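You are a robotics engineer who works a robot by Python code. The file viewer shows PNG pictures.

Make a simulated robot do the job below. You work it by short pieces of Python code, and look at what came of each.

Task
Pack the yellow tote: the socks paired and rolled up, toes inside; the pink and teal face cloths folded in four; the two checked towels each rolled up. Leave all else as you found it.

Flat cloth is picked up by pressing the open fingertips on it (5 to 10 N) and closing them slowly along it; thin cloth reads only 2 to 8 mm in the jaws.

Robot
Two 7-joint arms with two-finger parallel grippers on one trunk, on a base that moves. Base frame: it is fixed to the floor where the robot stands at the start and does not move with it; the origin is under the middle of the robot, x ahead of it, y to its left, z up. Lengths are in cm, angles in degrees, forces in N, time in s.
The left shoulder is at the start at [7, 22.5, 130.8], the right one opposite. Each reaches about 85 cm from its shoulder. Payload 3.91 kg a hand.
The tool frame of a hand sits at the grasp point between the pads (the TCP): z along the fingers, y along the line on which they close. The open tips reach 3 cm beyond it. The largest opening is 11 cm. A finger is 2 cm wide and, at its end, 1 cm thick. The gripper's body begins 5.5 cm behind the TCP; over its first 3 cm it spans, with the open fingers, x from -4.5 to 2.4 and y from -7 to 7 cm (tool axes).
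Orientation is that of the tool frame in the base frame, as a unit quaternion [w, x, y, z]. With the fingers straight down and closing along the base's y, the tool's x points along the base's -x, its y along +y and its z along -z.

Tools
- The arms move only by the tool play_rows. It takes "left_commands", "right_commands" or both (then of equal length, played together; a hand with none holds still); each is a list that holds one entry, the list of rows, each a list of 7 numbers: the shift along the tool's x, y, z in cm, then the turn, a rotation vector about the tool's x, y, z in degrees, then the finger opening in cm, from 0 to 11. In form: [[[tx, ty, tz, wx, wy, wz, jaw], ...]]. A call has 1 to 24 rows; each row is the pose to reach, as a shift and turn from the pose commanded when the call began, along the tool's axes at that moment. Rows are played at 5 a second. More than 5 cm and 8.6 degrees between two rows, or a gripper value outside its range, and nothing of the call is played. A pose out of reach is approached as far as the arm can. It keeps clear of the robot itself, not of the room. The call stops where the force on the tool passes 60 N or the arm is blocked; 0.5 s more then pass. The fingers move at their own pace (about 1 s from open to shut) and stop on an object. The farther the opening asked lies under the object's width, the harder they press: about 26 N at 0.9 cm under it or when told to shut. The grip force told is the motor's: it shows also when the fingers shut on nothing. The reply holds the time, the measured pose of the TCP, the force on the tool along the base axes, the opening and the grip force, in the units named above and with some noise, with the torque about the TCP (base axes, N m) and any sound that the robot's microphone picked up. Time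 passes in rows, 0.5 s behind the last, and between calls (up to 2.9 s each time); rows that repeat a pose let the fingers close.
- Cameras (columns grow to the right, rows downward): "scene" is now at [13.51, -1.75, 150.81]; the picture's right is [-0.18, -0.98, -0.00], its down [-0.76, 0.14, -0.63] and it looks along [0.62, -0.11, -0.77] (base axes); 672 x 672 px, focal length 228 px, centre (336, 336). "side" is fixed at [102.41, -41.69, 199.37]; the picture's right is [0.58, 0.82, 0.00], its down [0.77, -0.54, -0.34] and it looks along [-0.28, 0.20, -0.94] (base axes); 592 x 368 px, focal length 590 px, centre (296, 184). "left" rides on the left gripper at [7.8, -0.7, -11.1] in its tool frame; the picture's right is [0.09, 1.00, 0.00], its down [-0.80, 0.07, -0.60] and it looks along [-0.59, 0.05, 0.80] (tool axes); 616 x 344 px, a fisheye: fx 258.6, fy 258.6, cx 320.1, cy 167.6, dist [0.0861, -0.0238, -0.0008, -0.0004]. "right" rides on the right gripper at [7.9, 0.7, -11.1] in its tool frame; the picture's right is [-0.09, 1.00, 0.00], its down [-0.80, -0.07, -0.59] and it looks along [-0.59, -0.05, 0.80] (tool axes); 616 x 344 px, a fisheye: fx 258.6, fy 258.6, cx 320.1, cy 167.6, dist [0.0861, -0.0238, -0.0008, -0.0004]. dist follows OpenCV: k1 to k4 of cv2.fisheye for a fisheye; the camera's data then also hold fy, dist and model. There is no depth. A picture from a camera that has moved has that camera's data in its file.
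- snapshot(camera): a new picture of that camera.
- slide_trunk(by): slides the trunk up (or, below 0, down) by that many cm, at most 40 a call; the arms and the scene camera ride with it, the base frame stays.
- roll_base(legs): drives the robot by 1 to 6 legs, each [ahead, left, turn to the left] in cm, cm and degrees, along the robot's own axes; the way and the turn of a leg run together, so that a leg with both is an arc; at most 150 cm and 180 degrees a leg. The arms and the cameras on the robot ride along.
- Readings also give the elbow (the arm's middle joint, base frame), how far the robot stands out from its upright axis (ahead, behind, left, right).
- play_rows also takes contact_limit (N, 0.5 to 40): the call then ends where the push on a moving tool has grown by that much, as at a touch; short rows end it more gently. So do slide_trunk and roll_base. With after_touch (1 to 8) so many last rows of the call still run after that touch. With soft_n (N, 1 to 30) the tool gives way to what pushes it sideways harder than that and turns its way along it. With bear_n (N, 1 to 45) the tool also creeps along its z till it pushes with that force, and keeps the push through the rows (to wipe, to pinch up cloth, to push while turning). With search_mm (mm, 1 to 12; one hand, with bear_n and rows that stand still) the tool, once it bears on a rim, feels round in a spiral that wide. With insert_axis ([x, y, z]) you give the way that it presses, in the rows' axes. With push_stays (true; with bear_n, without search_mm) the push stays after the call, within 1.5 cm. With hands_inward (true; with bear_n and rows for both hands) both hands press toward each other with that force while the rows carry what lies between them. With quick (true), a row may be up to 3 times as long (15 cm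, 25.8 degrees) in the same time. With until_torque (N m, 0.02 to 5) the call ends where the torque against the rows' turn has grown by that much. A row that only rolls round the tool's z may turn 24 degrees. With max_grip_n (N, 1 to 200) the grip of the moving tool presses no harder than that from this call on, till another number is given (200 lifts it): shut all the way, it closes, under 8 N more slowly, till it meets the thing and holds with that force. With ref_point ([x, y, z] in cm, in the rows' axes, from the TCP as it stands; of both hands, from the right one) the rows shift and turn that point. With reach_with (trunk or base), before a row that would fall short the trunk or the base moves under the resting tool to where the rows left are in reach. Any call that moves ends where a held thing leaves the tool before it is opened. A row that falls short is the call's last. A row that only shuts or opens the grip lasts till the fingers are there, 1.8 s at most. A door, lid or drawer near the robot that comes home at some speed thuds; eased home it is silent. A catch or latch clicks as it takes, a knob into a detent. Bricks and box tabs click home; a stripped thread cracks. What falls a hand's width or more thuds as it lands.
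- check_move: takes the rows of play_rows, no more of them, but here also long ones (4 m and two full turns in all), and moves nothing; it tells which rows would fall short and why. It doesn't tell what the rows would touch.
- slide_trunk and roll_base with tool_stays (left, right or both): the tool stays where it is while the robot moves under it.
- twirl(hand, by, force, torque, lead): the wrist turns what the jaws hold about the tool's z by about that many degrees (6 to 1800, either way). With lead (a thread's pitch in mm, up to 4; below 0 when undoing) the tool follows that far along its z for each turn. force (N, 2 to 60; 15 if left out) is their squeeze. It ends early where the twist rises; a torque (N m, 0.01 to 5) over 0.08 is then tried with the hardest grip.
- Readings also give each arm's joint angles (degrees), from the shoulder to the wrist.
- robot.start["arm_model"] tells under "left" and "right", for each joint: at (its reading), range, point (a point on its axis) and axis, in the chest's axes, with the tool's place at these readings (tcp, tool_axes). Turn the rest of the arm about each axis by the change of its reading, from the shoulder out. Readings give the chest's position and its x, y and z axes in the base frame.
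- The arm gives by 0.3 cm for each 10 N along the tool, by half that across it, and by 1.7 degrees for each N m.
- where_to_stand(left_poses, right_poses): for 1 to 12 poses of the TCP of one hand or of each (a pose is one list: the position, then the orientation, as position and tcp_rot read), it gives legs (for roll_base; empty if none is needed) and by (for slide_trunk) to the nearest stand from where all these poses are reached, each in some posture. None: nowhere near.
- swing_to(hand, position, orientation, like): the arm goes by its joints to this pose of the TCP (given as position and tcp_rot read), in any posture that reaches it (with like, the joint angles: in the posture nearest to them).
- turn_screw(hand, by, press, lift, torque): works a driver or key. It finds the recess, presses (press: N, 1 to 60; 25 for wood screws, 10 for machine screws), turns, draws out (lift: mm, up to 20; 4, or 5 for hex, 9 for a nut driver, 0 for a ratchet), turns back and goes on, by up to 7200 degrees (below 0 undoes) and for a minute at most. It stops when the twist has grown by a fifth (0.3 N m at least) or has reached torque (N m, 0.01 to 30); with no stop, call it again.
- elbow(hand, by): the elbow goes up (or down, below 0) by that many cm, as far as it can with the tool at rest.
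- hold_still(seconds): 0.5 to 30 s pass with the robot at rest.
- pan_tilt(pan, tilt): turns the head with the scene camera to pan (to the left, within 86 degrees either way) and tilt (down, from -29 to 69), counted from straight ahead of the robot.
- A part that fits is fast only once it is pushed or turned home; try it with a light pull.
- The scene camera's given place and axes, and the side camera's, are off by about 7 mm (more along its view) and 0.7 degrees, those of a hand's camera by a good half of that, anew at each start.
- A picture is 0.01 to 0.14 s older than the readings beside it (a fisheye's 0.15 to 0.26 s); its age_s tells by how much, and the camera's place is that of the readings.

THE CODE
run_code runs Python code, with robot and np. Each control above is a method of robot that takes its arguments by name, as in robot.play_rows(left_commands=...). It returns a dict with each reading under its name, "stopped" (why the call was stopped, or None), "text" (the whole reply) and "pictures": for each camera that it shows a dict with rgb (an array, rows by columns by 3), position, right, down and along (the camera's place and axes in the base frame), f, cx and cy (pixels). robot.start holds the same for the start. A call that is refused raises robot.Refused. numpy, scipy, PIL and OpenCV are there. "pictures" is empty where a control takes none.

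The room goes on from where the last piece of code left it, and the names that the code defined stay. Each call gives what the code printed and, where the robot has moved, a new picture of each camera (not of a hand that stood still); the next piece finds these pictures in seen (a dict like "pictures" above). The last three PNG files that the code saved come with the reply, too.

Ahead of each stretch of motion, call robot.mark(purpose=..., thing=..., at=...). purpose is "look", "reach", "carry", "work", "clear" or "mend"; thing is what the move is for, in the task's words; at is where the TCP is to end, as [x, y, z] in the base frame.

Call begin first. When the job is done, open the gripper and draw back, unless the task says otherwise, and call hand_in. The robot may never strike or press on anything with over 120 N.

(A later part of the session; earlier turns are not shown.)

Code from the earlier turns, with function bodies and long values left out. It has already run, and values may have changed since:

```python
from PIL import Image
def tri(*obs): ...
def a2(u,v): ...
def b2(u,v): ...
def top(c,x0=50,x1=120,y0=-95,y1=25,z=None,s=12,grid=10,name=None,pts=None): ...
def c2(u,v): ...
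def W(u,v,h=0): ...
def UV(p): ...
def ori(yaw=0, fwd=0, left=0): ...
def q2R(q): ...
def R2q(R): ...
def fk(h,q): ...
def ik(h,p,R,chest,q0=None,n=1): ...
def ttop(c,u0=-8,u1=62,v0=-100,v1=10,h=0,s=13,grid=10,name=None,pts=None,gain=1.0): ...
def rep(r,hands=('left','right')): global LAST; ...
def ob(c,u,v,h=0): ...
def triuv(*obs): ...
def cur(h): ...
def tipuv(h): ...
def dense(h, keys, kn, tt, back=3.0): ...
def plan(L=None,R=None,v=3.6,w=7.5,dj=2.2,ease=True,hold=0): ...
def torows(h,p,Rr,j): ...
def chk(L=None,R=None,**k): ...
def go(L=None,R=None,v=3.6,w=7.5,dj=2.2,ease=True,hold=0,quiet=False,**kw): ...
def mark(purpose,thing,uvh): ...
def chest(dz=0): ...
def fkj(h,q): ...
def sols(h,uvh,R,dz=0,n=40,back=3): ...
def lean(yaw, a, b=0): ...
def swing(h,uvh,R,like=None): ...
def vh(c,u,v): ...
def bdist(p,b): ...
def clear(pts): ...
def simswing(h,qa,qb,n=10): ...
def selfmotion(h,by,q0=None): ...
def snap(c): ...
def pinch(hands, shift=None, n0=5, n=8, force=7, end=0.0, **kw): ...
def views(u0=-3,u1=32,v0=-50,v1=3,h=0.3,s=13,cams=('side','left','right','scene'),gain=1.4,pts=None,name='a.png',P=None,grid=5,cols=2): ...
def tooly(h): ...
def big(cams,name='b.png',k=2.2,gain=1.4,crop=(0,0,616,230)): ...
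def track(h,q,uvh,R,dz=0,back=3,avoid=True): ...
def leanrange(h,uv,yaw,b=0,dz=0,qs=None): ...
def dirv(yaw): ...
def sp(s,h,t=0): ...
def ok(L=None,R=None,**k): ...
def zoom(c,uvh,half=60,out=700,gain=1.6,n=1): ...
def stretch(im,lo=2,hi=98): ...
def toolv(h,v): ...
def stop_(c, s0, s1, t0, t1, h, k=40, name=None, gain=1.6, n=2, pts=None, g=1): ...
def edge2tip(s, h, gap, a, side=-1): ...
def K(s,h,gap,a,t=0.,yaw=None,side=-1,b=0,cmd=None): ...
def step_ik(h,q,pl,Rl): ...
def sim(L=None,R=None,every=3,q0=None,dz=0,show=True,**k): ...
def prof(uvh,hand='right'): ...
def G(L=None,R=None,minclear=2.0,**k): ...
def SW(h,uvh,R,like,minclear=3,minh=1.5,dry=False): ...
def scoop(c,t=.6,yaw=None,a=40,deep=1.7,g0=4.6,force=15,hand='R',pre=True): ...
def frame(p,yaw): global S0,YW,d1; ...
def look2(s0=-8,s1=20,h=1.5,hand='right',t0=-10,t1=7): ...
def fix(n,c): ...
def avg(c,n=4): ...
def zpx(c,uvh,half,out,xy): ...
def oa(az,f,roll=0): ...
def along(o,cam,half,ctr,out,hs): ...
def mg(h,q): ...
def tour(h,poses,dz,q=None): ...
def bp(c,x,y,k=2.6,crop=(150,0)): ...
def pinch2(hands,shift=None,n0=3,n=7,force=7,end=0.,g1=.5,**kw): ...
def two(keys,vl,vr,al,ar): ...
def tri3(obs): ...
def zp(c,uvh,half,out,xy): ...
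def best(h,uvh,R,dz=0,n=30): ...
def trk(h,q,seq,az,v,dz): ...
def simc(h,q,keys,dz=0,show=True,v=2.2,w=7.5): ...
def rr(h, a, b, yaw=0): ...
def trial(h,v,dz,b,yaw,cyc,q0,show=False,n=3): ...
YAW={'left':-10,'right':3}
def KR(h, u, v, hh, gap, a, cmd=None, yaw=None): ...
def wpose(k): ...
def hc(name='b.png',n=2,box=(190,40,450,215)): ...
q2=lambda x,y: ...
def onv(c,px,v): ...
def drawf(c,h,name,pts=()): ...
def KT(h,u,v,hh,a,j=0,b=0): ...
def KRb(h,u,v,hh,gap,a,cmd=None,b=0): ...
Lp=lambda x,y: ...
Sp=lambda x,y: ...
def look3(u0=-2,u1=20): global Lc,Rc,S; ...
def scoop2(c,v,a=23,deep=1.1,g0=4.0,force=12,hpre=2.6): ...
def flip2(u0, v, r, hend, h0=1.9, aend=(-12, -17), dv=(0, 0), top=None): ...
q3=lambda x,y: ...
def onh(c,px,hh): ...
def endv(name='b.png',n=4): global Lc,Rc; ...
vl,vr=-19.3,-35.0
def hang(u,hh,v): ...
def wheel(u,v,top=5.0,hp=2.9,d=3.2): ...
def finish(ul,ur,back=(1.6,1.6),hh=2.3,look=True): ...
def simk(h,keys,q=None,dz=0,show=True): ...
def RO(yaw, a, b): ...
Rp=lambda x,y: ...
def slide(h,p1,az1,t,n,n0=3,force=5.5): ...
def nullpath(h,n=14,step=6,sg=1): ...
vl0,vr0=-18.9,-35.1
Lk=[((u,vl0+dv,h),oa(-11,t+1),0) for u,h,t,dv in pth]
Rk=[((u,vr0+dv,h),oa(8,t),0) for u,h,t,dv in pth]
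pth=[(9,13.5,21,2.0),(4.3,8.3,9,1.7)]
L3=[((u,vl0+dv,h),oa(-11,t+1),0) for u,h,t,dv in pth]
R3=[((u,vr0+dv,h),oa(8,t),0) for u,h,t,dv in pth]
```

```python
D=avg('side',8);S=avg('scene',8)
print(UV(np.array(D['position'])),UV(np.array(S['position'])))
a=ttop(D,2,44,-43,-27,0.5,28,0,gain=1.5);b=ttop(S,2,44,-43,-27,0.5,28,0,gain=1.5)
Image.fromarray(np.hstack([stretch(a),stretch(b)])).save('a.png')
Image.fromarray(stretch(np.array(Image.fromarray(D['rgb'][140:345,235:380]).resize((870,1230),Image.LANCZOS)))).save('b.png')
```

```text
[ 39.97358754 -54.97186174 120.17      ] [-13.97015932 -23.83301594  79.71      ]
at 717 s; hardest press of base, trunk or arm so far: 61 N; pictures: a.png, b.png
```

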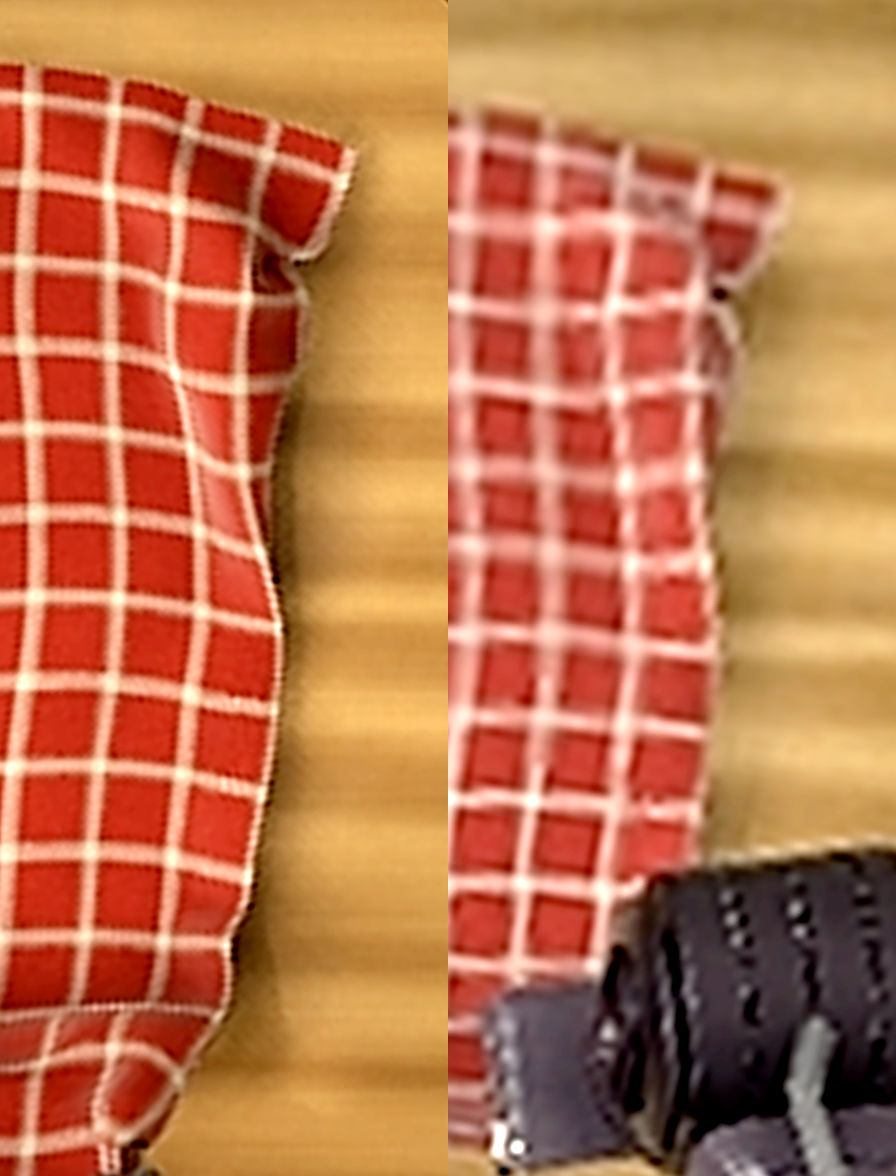

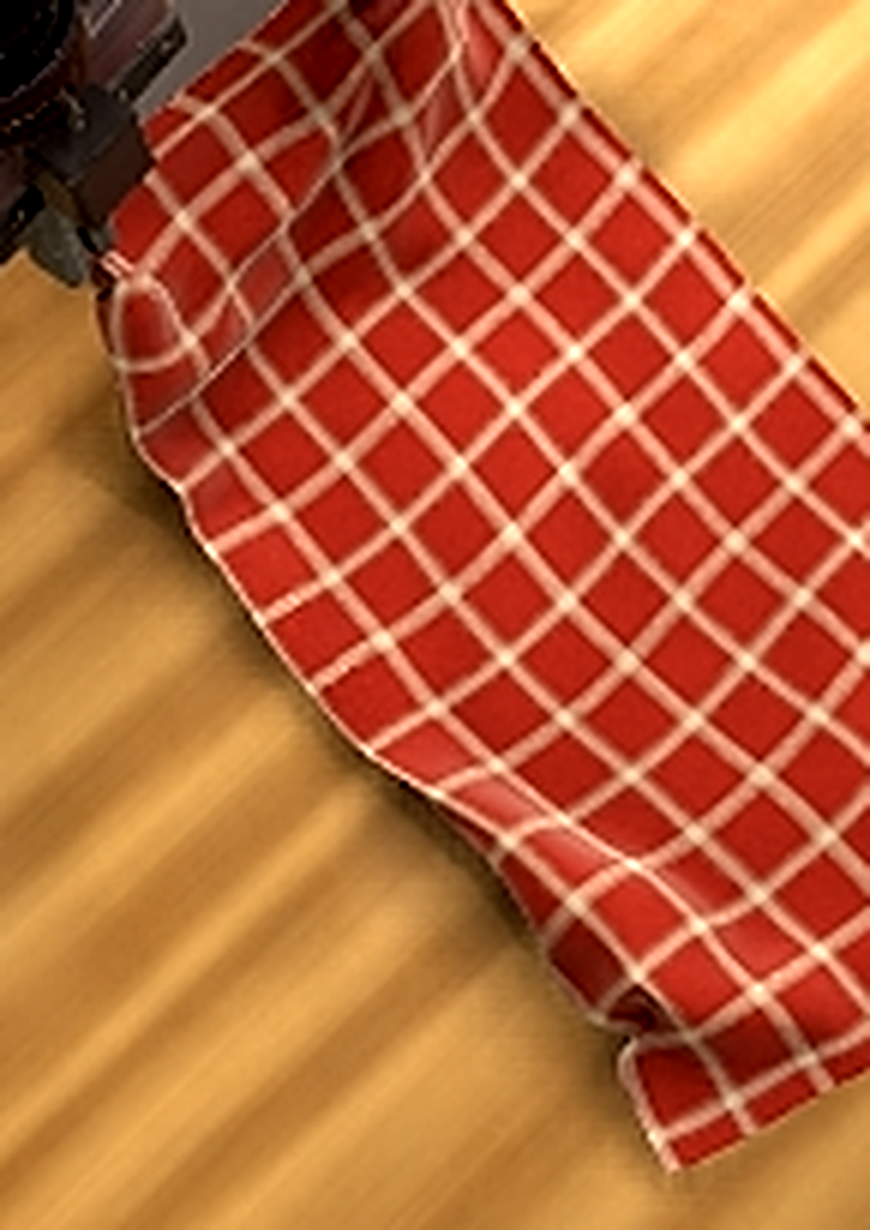

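```python
fold=[(3.4,6.3,3),(5.3,5.4,-4),(8.3,4.1,-9),(10.8,2.8,-11)]
L4=[((u+.5,-17.5,h),oa(-10,t+2),0) for u,h,t in fold]
R4=[((u,-33.6,h),oa(6,t-2),0) for u,h,t in fold]
print(ok(L4,R4,v=1.6))
o=sim(L4,R4,v=1.6,every=1)
```

```text
8 rows: every row is in reach
l 0 err 0.0 [ -6  19 -37 108 -50 -81  79] elb [-22.   9.  32.] (15.9, 'Lshelf', 3)
l 1 err 0.0 [ -7  12 -31 102 -53 -84  76] elb [-22.   5.  31.] (15.1, 'Lshelf', 3)
l 2 err 0.0 [ -7   4 -24  96 -57 -89  71] elb [-22.   1.  30.] (13.5, 'Lshelf', 3)
l 3 err 0.0 [ -4  -1 -20  91 -58 -92  67] elb [-20.  -1.  30.] (12.2, 'Lshelf', 3)
l 4 err 0.0 [ -4  -2 -21  89 -38 -93  49] elb [-20.  -1.  30.] (13.0, 'Lshelf', 3)
l 5 err 0.0 [ -2  -2 -26  87  -9 -93  24] elb [-19.  -1.  30.] (14.8, 'Lshelf', 3)
l 6 err 0.5 [  0  -2 -29  83   4 -92  14] elb [-18.  -2.  30.] (14.5, 'table', 4)
l 7 err 0.6 [  1  -2 -27  82  -2 -92  19] elb [-17.  -2.  30.] (14.2, 'table', 4)
left worst (12.2, 'Lshelf', 3)
r 0 err 0.0 [-22  13 -32 114  28 -82  -1] elb [-30. -51.  33.] (13.0, 'Rshelf', 1)
r 1 err 0.0 [-19  10 -30 109  27 -88  -2] elb [-28. -49.  32.] (14.7, 'Rshelf', 1)
r 2 err 0.0 [-15   7 -28 104  26 -92  -3] elb [-26. -47.  31.] (16.2, 'Rshelf', 1)
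r 3 err 0.0 [-11   4 -26  99  25 -95  -4] elb [-24. -46.  31.] (16.4, 'table', 4)
r 4 err 0.0 [ -7   3 -25  94  24 -96  -5] elb [-22. -45.  30.] (15.7, 'table', 4)
r 5 err 0.0 [ -4   1 -23  89  23 -97  -6] elb [-20. -44.  30.] (15.0, 'table', 4)
r 6 err 0.0 [ -1  -1 -22  85  22 -97  -6] elb [-19. -44.  30.] (14.2, 'table', 4)
r 7 err 0.0 [  0  -1 -21  82  22 -96  -7] elb [-18. -43.  30.] (13.9, 'table', 4)
right worst (13.0, 'Rshelf', 1)
at 717 s; hardest press of base, trunk or arm so far: 61 N; pictures: scene, side
```

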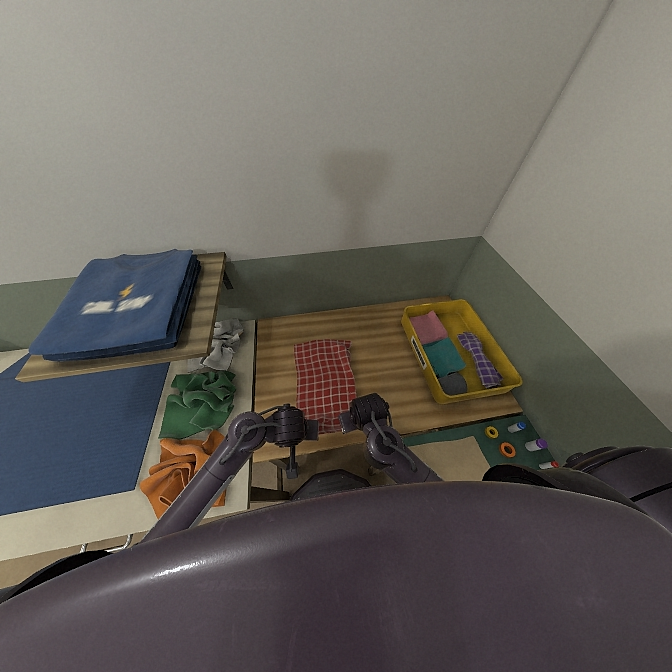

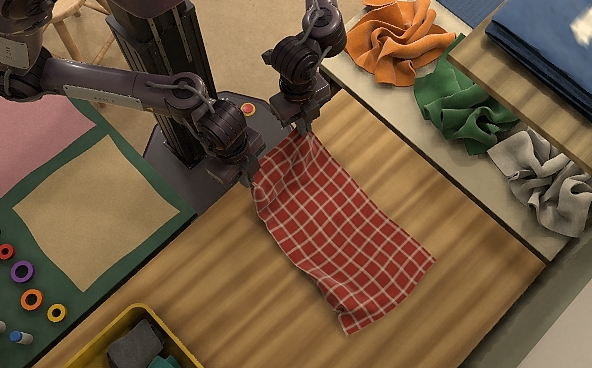

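```python
for az,ts in ((-10,(8,5,3,3)),(-16,(8,5,3,2)),(-4,(8,4,0,-3))):
    L4=[((u+.5,-17.5,h),oa(az,t),0) for (u,h,_),t in zip(fold,ts)]
    print(az,ts);o=sim(L4,None,v=1.6,every=2)
```

```text
-10 (8, 5, 3, 3)
l 0 err 0.0 [ -5  21 -39 108 -48 -79  80] elb [-21.  10.  32.] (16.1, 'Lshelf', 3)
l 2 err 0.0 [ -4  15 -35 101 -51 -81  77] elb [-20.   7.  31.] (14.4, 'Lshelf', 3)
l 4 err 0.0 [  0  10 -31  93 -53 -81  74] elb [-19.   4.  31.] (12.1, 'Lshelf', 3)
l 6 err 0.0 [  5   9 -32  86 -51 -78  73] elb [-16.   4.  31.] (10.4, 'Lshelf', 3)
l 7 err 0.0 [  6   9 -32  85 -51 -77  72] elb [-15.   4.  31.] (10.1, 'Lshelf', 3)
left worst (10.1, 'Lshelf', 3)
-16 (8, 5, 3, 2)
l 0 err 0.0 [ -5  20 -39 108 -50 -79  79] elb [-21.   9.  32.] (15.9, 'Lshelf', 3)
l 2 err 0.0 [ -3  15 -34 100 -54 -80  74] elb [-20.   7.  31.] (13.9, 'Lshelf', 3)
l 4 err 0.0 [  0  10 -31  93 -56 -80  72] elb [-18.   5.  31.] (11.6, 'Lshelf', 3)
l 6 err 0.0 [  6   9 -31  85 -55 -78  69] elb [-15.   4.  31.] (9.9, 'Lshelf', 3)
l 7 err 0.0 [  7   9 -31  83 -55 -77  69] elb [-15.   4.  31.] (9.6, 'Lshelf', 3)
left worst (9.6, 'Lshelf', 3)
-4 (8, 4, 0, -3)
l 0 err 0.0 [ -5  20 -39 108 -47 -80  81] elb [-21.   9.  32.] (16.3, 'Lshelf', 3)
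l 2 err 0.0 [ -5  13 -33 100 -49 -83  79] elb [-21.   6.  31.] (14.7, 'Lshelf', 3)
l 4 err 0.0 [ -2   6 -27  92 -52 -85  75] elb [-19.   2.  30.] (12.1, 'Lshelf', 3)
l 6 err 0.0 [  4   2 -23  82 -52 -85  71] elb [-16.   0.  30.] (10.0, 'Lshelf', 3)
l 7 err 0.0 [  5   1 -23  80 -52 -85  71] elb [-16.   0.  31.] (9.7, 'Lshelf', 3)
left worst (9.7, 'Lshelf', 3)
at 717 s; hardest press of base, trunk or arm so far: 61 N; pictures: none, as the robot has not moved
```

```python
L4=[((u+.5,-17.5,h),oa(-8,t),0) for (u,h,_),t in zip(fold,(8,4,1,0))]
R4=[((u,-33.5,h),oa(6,t-2),0) for u,h,t in fold]
mark('work','red checked towel: first turn of the roll',(11,-25.5,2.8))
r=G(L4,R4,v=1.6)
hc(box=(170,10,470,215))
views(-2,24,-42,-10,0.8,20,cams=('left','right','side','scene'),gain=1.3)
```

```text
t=719.4 stopped=None
 left tip [ 11.26 -17.43   2.8 ] gap 0.20 F [-1.5, -2.9, 0.6] q [  4   6 -28  84 -51 -81  70] elb [-16.   2.  31.]
 right tip [ 10.8  -33.56   2.83] gap 0.26 F [-2.2, 1.9, 0.0] q [ -2  -2 -15  84  -5 -96  15] elb [-19. -43.  30.]
 >> left joints allow a turn about the tool's z of: [340.0, -200.0] | right joints allow a turn about the tool's z of: [230.0, 0.0] | hardest press of base, trunk or arm so far: 61 N | stops so far: 4
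at 719 s; hardest press of base, trunk or arm so far: 61 N; pictures: scene, right, left, side, b.png, a.png
```

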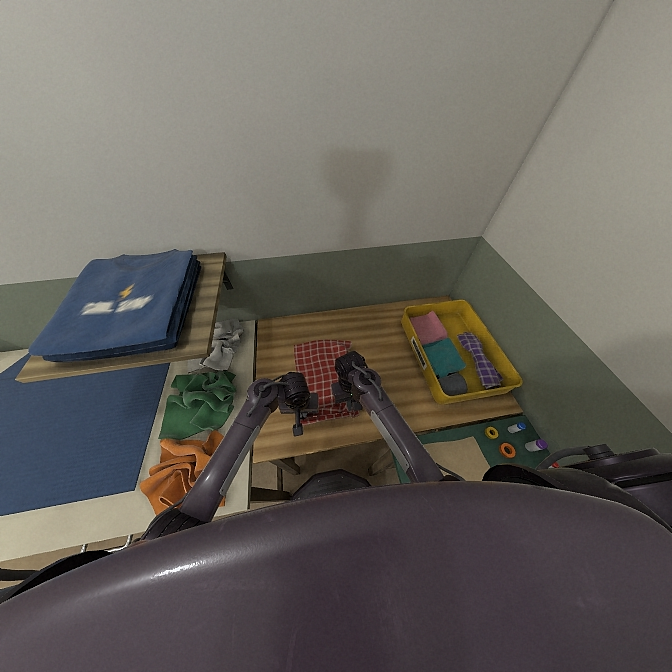

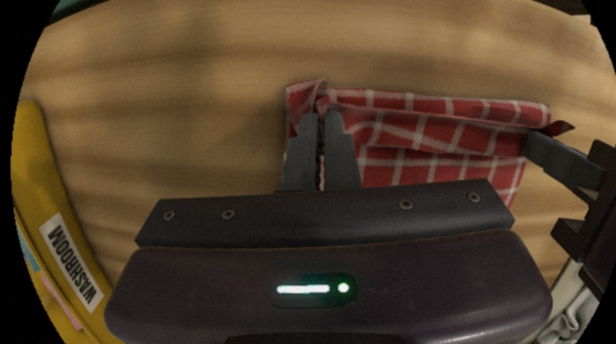

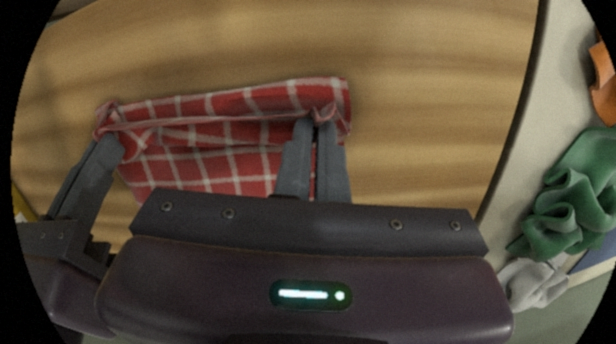

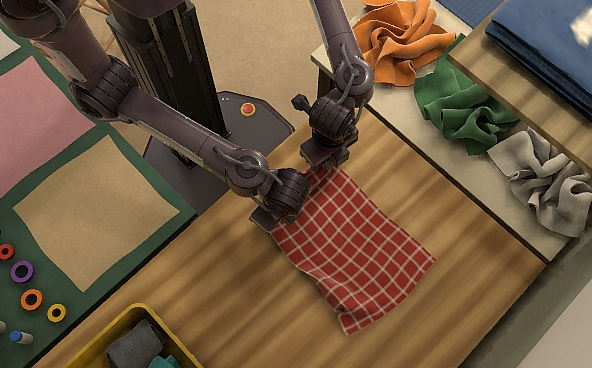

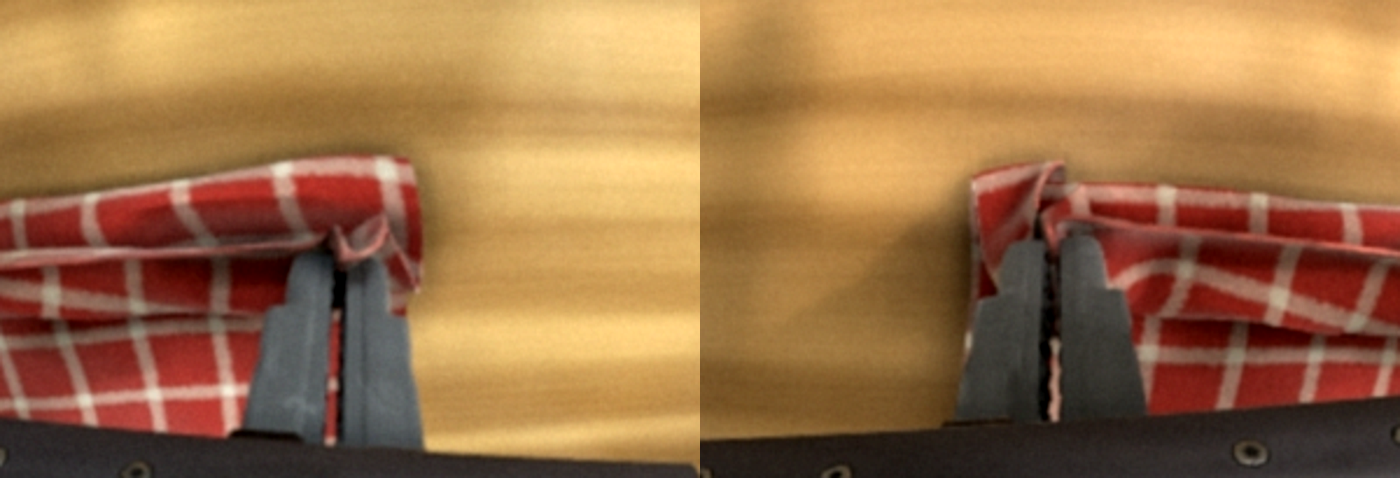

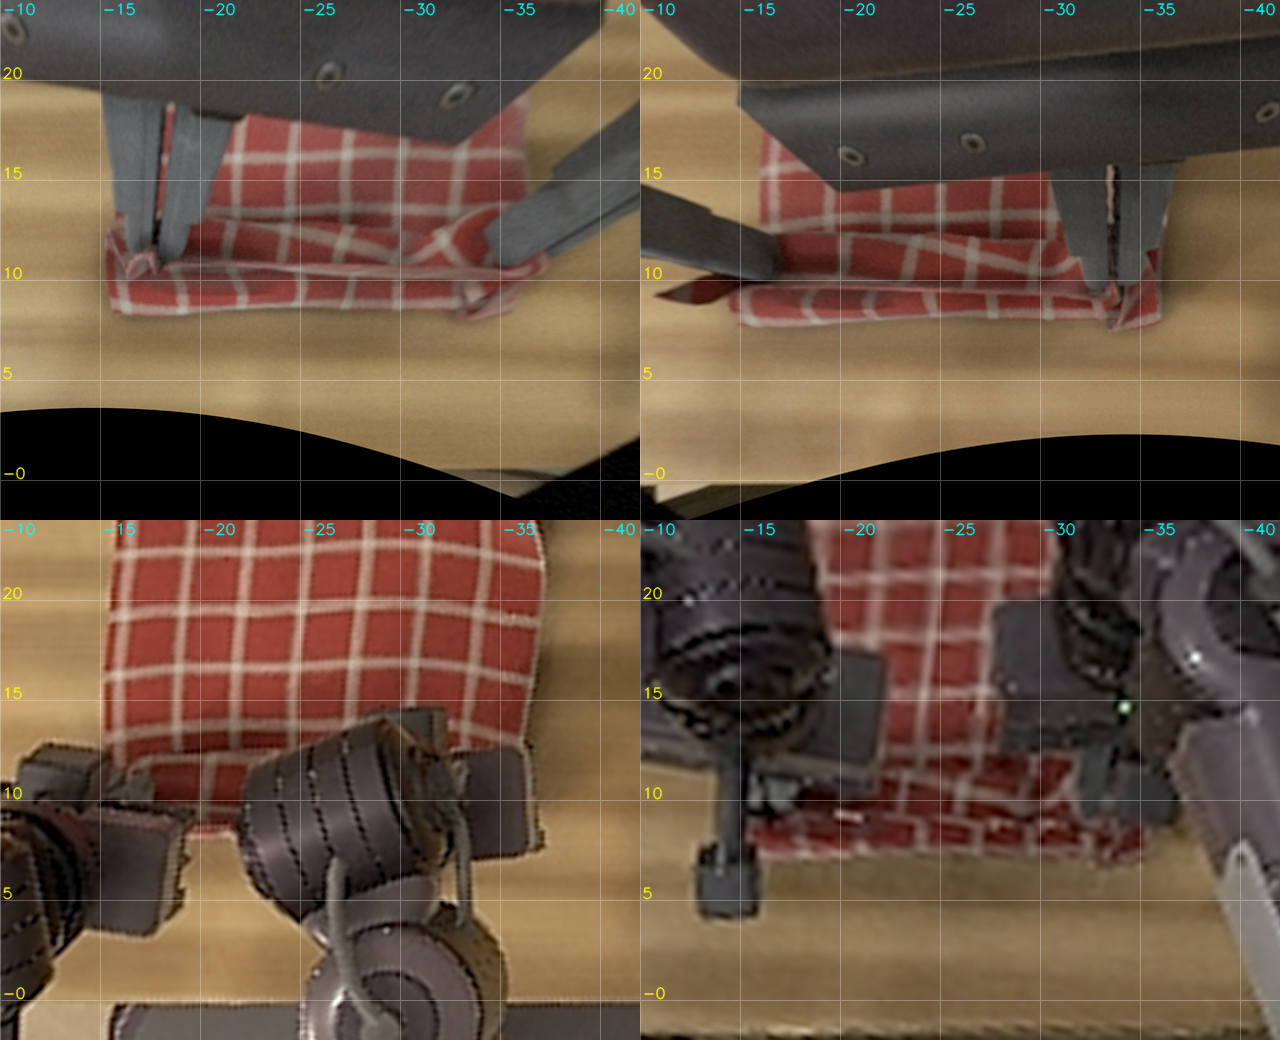

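```python
print(YAW,vl,vr)
qL0=[-26,20,-58,104,44,-30,-82];qR0=[-38,13,-31,110,32,-30,-88]
def chain(h,q0,ks,dz=0):
    q,e,P=track(h,q0,ks[0][0],ks[0][1],dz=dz,avoid=False);print(h,'start',q.round(),'%.2f'%e,P[3].round(),clear(P))
    print(simc(h,q,[(k[0],k[1]) for k in ks],dz=dz,v=1.2)[1])
for a in (35,45):
  for h,q0,v in (('left',qL0,-17.8),('right',qR0,-32.3)):
    ks=[KR(h,-4.6,v,3,5,a-8),KR(h,-3.6,v,-2.3,5,a),KT(h,-1.1,v,-.3,a),KT(h,-1.3,v,1.5,a-7),KT(h,.3,v,4.3,15),KT(h,3,v,5.2,-5,0,-2*(h=='left')),KT(h,6.3,v,4.3,-18,0,-4*(h=='left')),KT(h,8.8,v,2.3,-19,0,-4*(h=='left'))]
    chain(h,q0,ks)
```

```text
{'left': -10, 'right': 3} -19.3 -35.0
left start [-28.  20. -56. 108.  47. -45. -88.] 0.00 [-32.   9.  34.] (13.8, 'table', 4)
   [ -1.58323179 -18.15561065  -0.86605891] [-26  19 -56  95  41 -29 -78] e0.0 [-32.   8.  34.]
   [ -1.1 -17.8  -0.3] [-26  20 -55  97  41 -30 -78] e0.0 [-32.   9.  34.]
   [ -1.3 -17.8   1.5] [-26  20 -54 103  41 -42 -82] e0.0 [-32.   9.  34.]
   [  0.3 -17.8   4.3] [-21  16 -51 108  41 -65 -89] e0.0 [-29.   7.  33.]
   [  3.  -17.8   5.2] [ -6   8 -47  98  39 -93 -92] e0.0 [-22.   3.  31.]
   [  6.3 -17.8   4.3] [   4   -1  -41   80   34 -104  -95] e0.0 [-16.  -1.  31.]
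   [  8.8 -17.8   2.3] [   6   -4  -35   73   23 -100  -89] e0.5 [-15.  -3.  31.]
{'err': np.float64(0.5), 'margin': 11, 'maxstep': 10, 'travel': 112, 'clear': (7.6, 'table', 4)}
right start [-44.  12. -35. 113.  36. -38. -93.] 0.00 [-39. -50.  38.] (13.6, 'Rshelf', 1)
   [ -1.55492644 -32.19282224  -0.86605891] [-41  12 -34 100  31 -22 -85] e0.0 [-38. -50.  37.]
   [ -1.1 -32.3  -0.3] [-41  12 -34 101  31 -23 -85] e0.0 [-38. -50.  37.]
   [ -1.3 -32.3   1.5] [-41  11 -34 107  32 -35 -89] e0.0 [-38. -50.  37.]
   [  0.3 -32.3   4.3] [-34   9 -34 112  39 -59 -99] e0.0 [-35. -48.  35.]
   [  3.  -32.3   5.2] [ -14    8  -35  103   44  -91 -101] e0.0 [-25. -48.  31.]
   [  6.3 -32.3   4.3] [  -1    2  -30   87   40 -104 -103] e0.0 [-19. -45.  30.]
   [  8.8 -32.3   2.3] [   3   -2  -25   77   38 -100 -105] e0.2 [-16. -43.  31.]
{'err': np.float64(0.2), 'margin': 11, 'maxstep': 11, 'travel': 112, 'clear': (7.7, 'table', 4)}
left start [-30.  23. -59. 106.  49. -30. -85.] 0.00 [-33.  10.  35.] (12.7, 'table', 4)
   [ -1.8590894  -18.10696951  -0.53223305] [-27  20 -59  90  46 -15 -75] e0.0 [-32.   9.  34.]
   [ -1.1 -17.8  -0.3] [-26  20 -59  91  45 -16 -75] e0.0 [-32.   9.  34.]
   [ -1.3 -17.8   1.5] [-27  22 -57  99  44 -28 -79] e0.0 [-32.  10.  35.]
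   [  0.3 -17.8   4.3] [-21  16 -51 108  41 -65 -89] e0.0 [-29.   7.  33.]
   [  3.  -17.8   5.2] [ -6   8 -47  98  39 -93 -92] e0.0 [-22.   3.  31.]
   [  6.3 -17.8   4.3] [   4   -1  -41   80   34 -104  -95] e0.0 [-16.  -1.  31.]
   [  8.8 -17.8   2.3] [   6   -4  -35   73   23 -100  -89] e0.5 [-15.  -3.  31.]
{'err': np.float64(0.5), 'margin': 11, 'maxstep': 10, 'travel': 126, 'clear': (6.2, 'table', 4)}
right start [-47.  14. -37. 111.  36. -22. -90.] 0.00 [-40. -51.  39.] (12.6, 'Rshelf', 1)
   [ -1.83465571 -32.20748223  -0.53223305] [-42  12 -36  95  34  -7 -82] e0.0 [-38. -50.  37.]
   [ -1.1 -32.3  -0.3] [-41  12 -36  95  33  -8 -82] e0.0 [-38. -50.  37.]
   [ -1.3 -32.3   1.5] [-43  13 -35 104  33 -20 -86] e0.0 [-39. -50.  38.]
   [  0.3 -32.3   4.3] [-34   8 -33 112  39 -59 -99] e0.0 [-35. -48.  35.]
   [  3.  -32.3   5.2] [ -14    8  -35  103   45  -91 -102] e0.0 [-25. -48.  31.]
   [  6.3 -32.3   4.3] [  -1    2  -30   86   40 -104 -104] e0.0 [-19. -45.  30.]
   [  8.8 -32.3   2.3] [   3   -2  -26   77   38 -100 -106] e0.2 [-16. -43.  31.]
{'err': np.float64(0.2), 'margin': 11, 'maxstep': 11, 'travel': 127, 'clear': (6.2, 'table', 4)}
at 719 s; hardest press of base, trunk or arm so far: 61 N; pictures: none, as the robot has not moved
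```

```python
bk=[(7,4.6,0),(2.5,4.2,6),(-0.9,1.7,10)]
L5=[((u+du,-17.5,h),oa(-10,t+6),0) for (u,h,t),du in zip(bk,(.6,.9,1.0))]
R5=[((u,-33.7,h),oa(6,t),0) for u,h,t in bk]
print(ok(L5,R5,v=2))
o=sim(L5,R5,v=2,every=2)
```

```text
9 rows: every row is in reach
l 0 err 0.0 [  3   7 -29  86 -51 -81  71] elb [-16.   3.  31.] (10.5, 'Lshelf', 3)
l 2 err 0.0 [  0  14 -35  96 -48 -79  74] elb [-19.   6.  31.] (12.8, 'Lshelf', 3)
l 4 err 0.0 [  1  25 -49 103 -37 -73  79] elb [-18.  11.  33.] (15.7, 'table', 4)
l 6 err 0.0 [  7  34 -67 106 -21 -69  81] elb [-16.  15.  35.] (14.4, 'table', 4)
l 8 err 0.0 [ 13  36 -81 105  -9 -66  81] elb [-14.  16.  36.] (12.6, 'table', 4)
left worst (10.5, 'Lshelf', 3)
r 0 err 0.0 [ -4  -1 -16  88  -5 -94  16] elb [-20. -44.  30.] (14.6, 'table', 4)
r 2 err 0.0 [-15   5 -20 102  -4 -87  19] elb [-26. -47.  31.] (16.1, 'table', 4)
r 4 err 0.0 [-22  13 -25 108  -1 -79  23] elb [-29. -51.  32.] (12.9, 'Rshelf', 1)
r 6 err 0.0 [-25  21 -32 111   4 -72  28] elb [-30. -55.  34.] (8.9, 'Rshelf', 1)
r 8 err 0.0 [-26  25 -37 110   9 -66  30] elb [-30. -57.  35.] (7.0, 'Rshelf', 1)
right worst (7.0, 'Rshelf', 1)
at 719 s; hardest press of base, trunk or arm so far: 61 N; pictures: scene, side
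```

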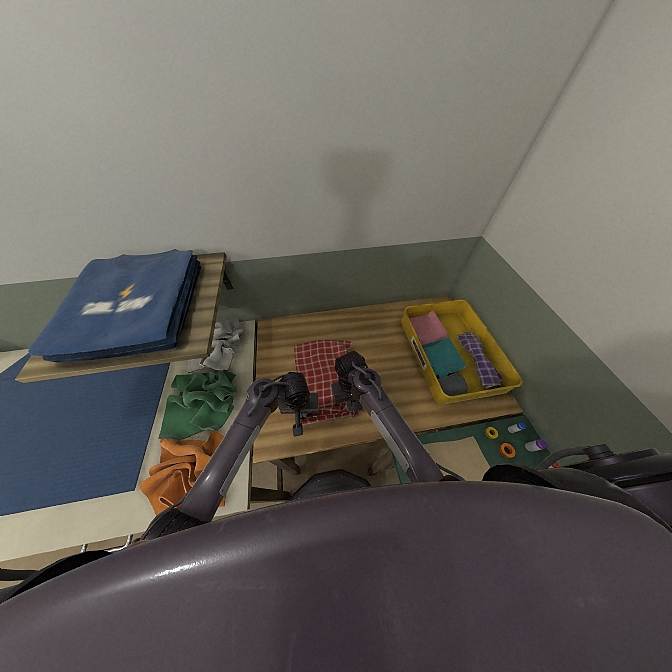

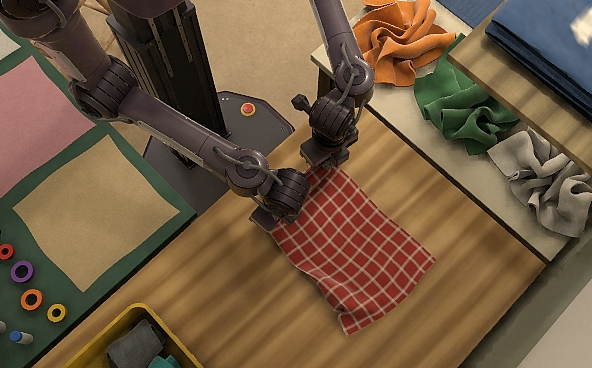

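```python
L5=[((u+du,-17.5,h),oa(-10,t),0) for (u,h,_),du,t in zip(bk,(.6,.9,1.0),(3,5,7))]
R5=[((u,-33.7,h),oa(6,t),0) for (u,h,_),t in zip(bk,(-10,-6,-4))]
print(ok(L5,R5,v=2))
o=sim(L5,R5,v=2,every=2)
```

```text
8 rows: every row is in reach
l 0 err 0.0 [  3   6 -28  86 -51 -82  70] elb [-17.   3.  31.] (10.5, 'Lshelf', 3)
l 2 err 0.0 [ -2  11 -32  95 -51 -81  73] elb [-19.   5.  31.] (12.9, 'Lshelf', 3)
l 4 err 0.0 [ -4  18 -39 101 -46 -78  77] elb [-20.   8.  31.] (15.7, 'Lshelf', 3)
l 6 err 0.0 [ -1  26 -53 102 -36 -73  81] elb [-19.  12.  33.] (13.7, 'table', 4)
l 7 err 0.0 [  0  28 -56 102 -33 -71  81] elb [-19.  13.  33.] (13.1, 'table', 4)
left worst (10.5, 'Lshelf', 3)
r 0 err 0.0 [ -3  -2 -15  87  -5 -96  15] elb [-19. -43.  30.] (14.6, 'table', 4)
r 2 err 0.0 [-11   1 -17  97  -5 -95  17] elb [-24. -45.  31.] (15.9, 'table', 4)
r 4 err 0.0 [-19   5 -20 104  -4 -90  19] elb [-28. -47.  32.] (15.7, 'table', 4)
r 6 err 0.0 [-24  10 -23 106  -3 -84  22] elb [-30. -49.  33.] (13.8, 'table', 4)
r 7 err 0.0 [-25  10 -24 105  -3 -82  23] elb [-30. -49.  33.] (13.2, 'table', 4)
right worst (13.2, 'table', 4)
at 719 s; hardest press of base, trunk or arm so far: 61 N; pictures: scene, side
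```

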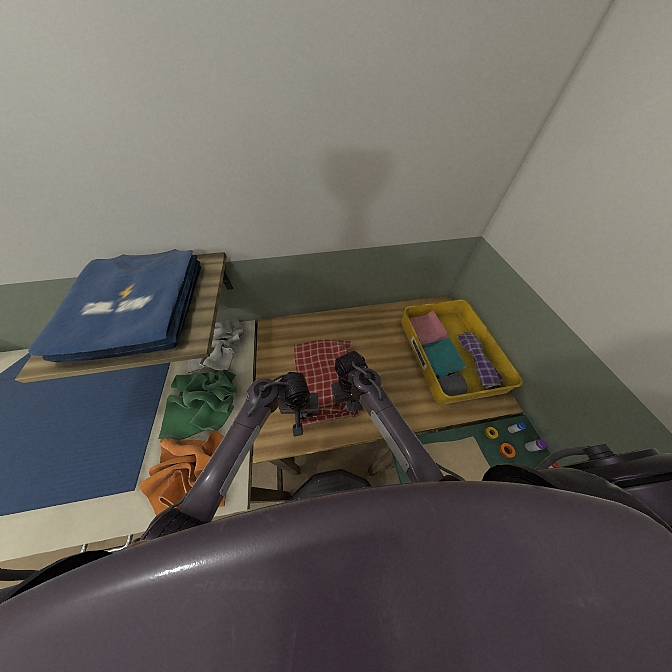

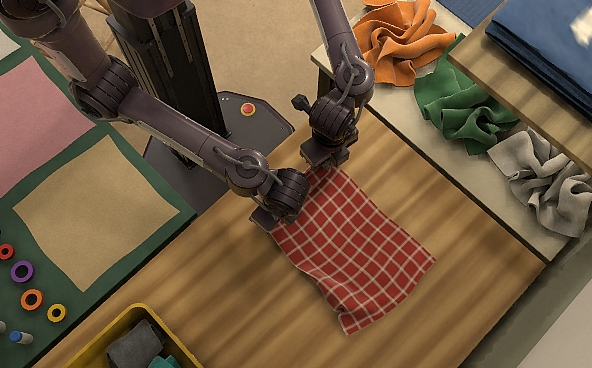

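```python
mark('mend','red checked towel: undo the doubled hem',(-0.4,-25.6,1.7))
r=G(L5,R5,v=2)
hc(box=(170,10,470,215))
views(-8,18,-42,-10,0.2,20,cams=('left','right','side','scene'),gain=1.3)
```

```text
t=721.4 stopped=None
 left tip [  0.24 -17.59   1.81] gap 0.20 F [3.4, -5.6, 0.8] q [  0  28 -55 102 -34 -71  82] elb [-19.  12.  33.]
 right tip [ -0.83 -33.76   1.73] gap 0.26 F [0.8, 3.4, 0.8] q [-25  10 -24 105  -2 -83  22] elb [-30. -49.  33.]
 >> left joints allow a turn about the tool's z of: [350.0, -200.0] | right joints allow a turn about the tool's z of: [160.0, -340.0] | hardest press of base, trunk or arm so far: 61 N | stops so far: 4
at 721 s; hardest press of base, trunk or arm so far: 61 N; pictures: scene, right, left, side, b.png, a.png
```

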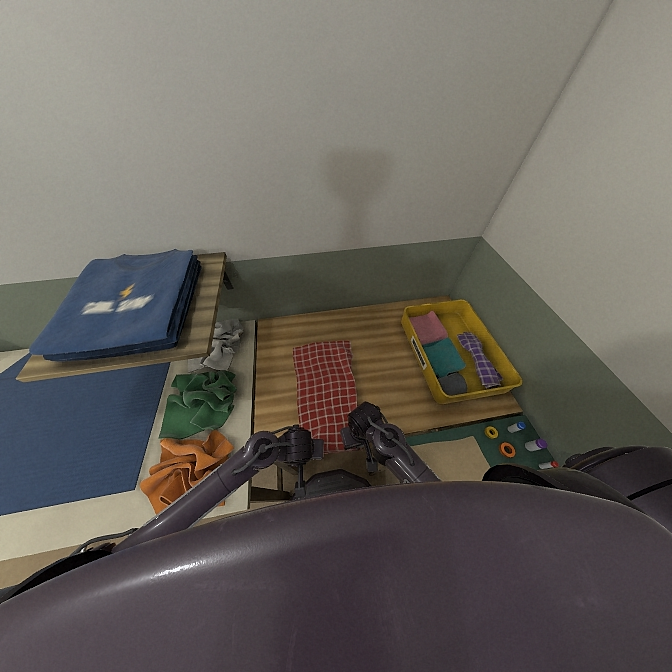

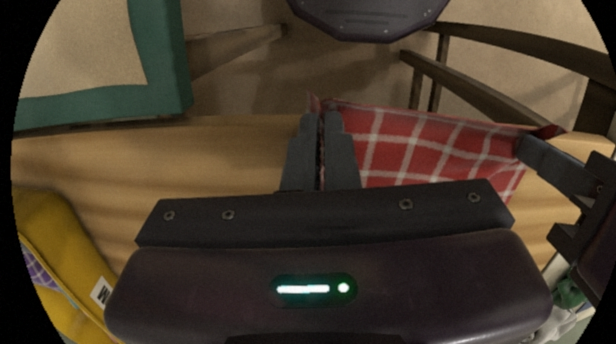

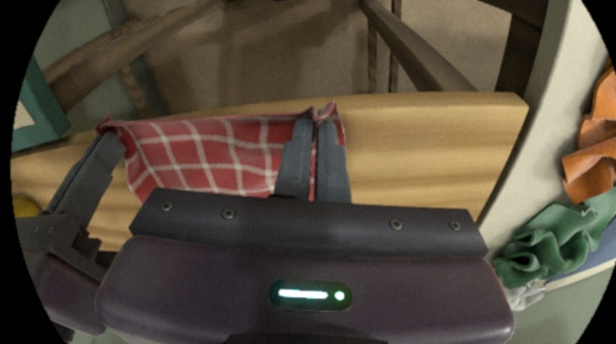

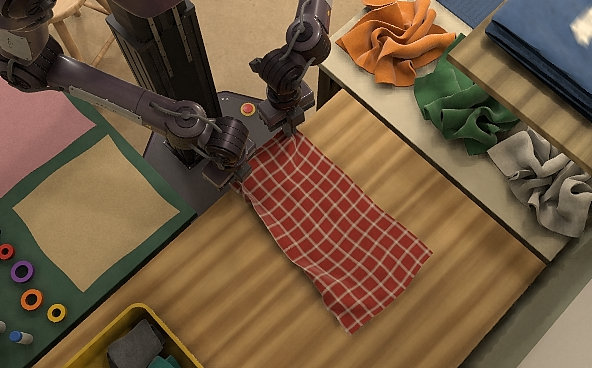

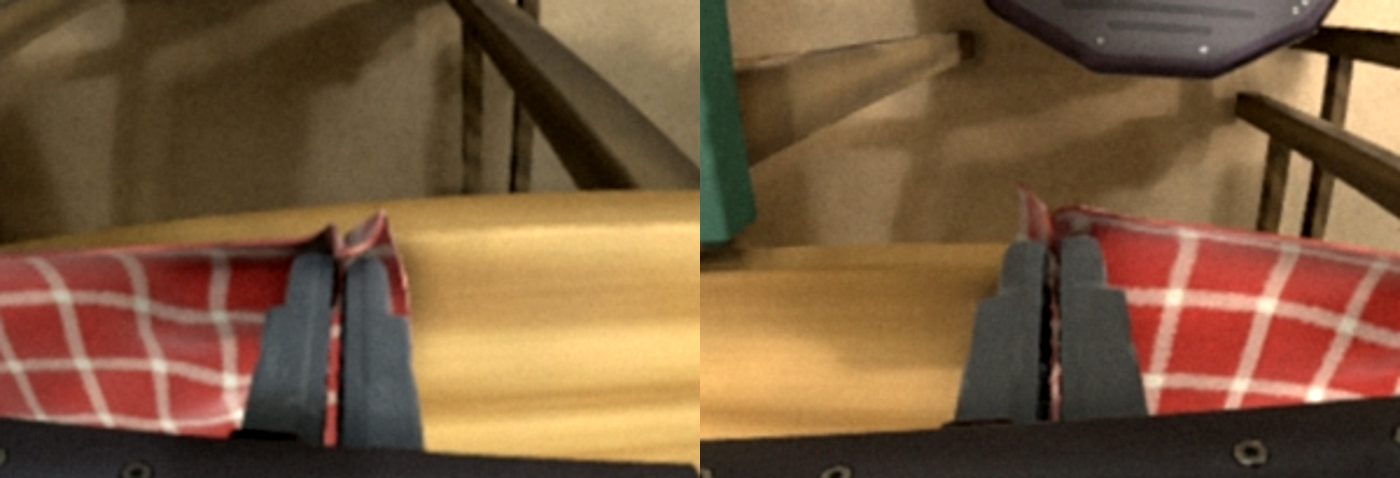

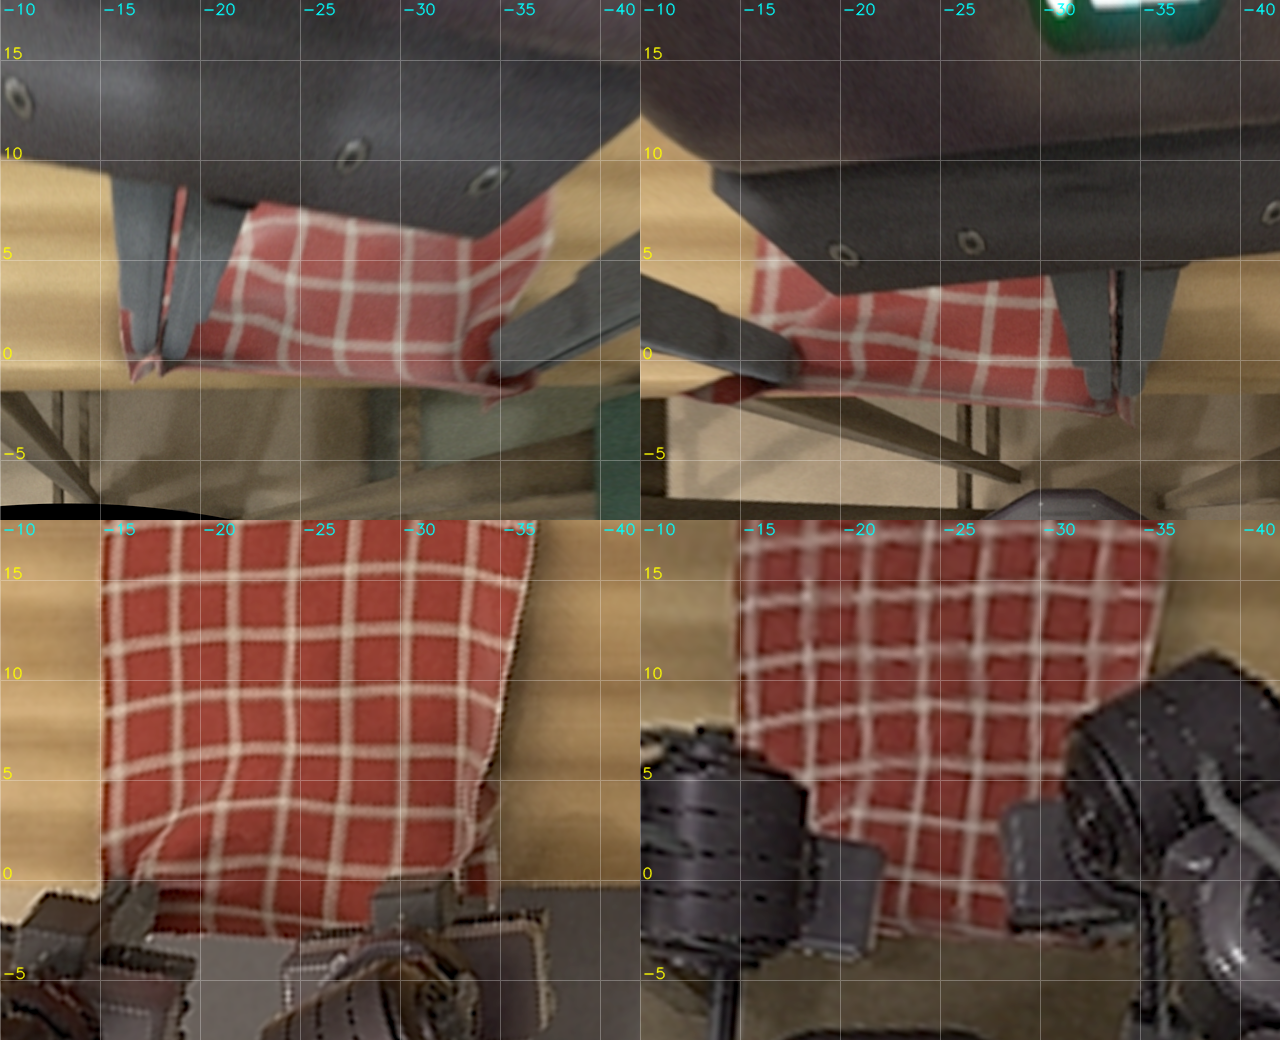

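```python
D=avg('side',8);S=avg('scene',8)
a=ttop(D,-5,44,-43,-12,0.3,22,5,gain=1.5);b=ttop(S,-5,44,-43,-12,0.3,22,5,gain=1.5)
Image.fromarray(np.hstack([stretch(a),stretch(b)])).save('a.png')
L6=[((0.2,-17.6,1.9),oa(-10,7),2.6),((-0.3,-17,4),oa(-10,5),3.2),((-1,-14,6.5),oa(-10,4),3.6)]
R6=[((-0.85,-33.76,1.8),oa(6,-4),2.6),((-0.9,-33.7,4),oa(6,-6),3.2),((-0.9,-33.7,6),oa(6,-8),3.6)]
print(ok(L6,R6,v=2,dj=1.4))
o=sim(L6,R6,v=2,dj=1.4,every=2)
```

```text
7 rows: every row is in reach
l 0 err 0.0 [  0  27 -55 102 -35 -71  82] elb [-19.  12.  33.] (13.2, 'table', 4)
l 2 err 0.0 [ -1  27 -53 103 -37 -73  82] elb [-19.  12.  33.] (13.8, 'table', 4)
l 4 err 0.0 [-10  23 -40 108 -48 -79  81] elb [-23.  11.  32.] (16.7, 'table', 4)
l 6 err 0.0 [-15  21 -32 112 -53 -81  79] elb [-26.  10.  33.] (17.8, 'Lshelf', 3)
left worst (13.2, 'table', 4)
r 0 err 0.0 [-25   9 -23 105  -3 -83  22] elb [-31. -49.  33.] (13.2, 'table', 4)
r 2 err 0.0 [-25  10 -23 106  -3 -84  22] elb [-31. -49.  33.] (13.8, 'table', 4)
r 4 err 0.0 [-25   8 -22 110  -3 -91  21] elb [-31. -48.  33.] (15.3, 'Rshelf', 1)
r 6 err 0.0 [-24   7 -22 111  -4 -93  21] elb [-31. -48.  33.] (15.7, 'Rshelf', 1)
right worst (13.2, 'table', 4)
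at 721 s; hardest press of base, trunk or arm so far: 61 N; pictures: scene, side, a.png
```

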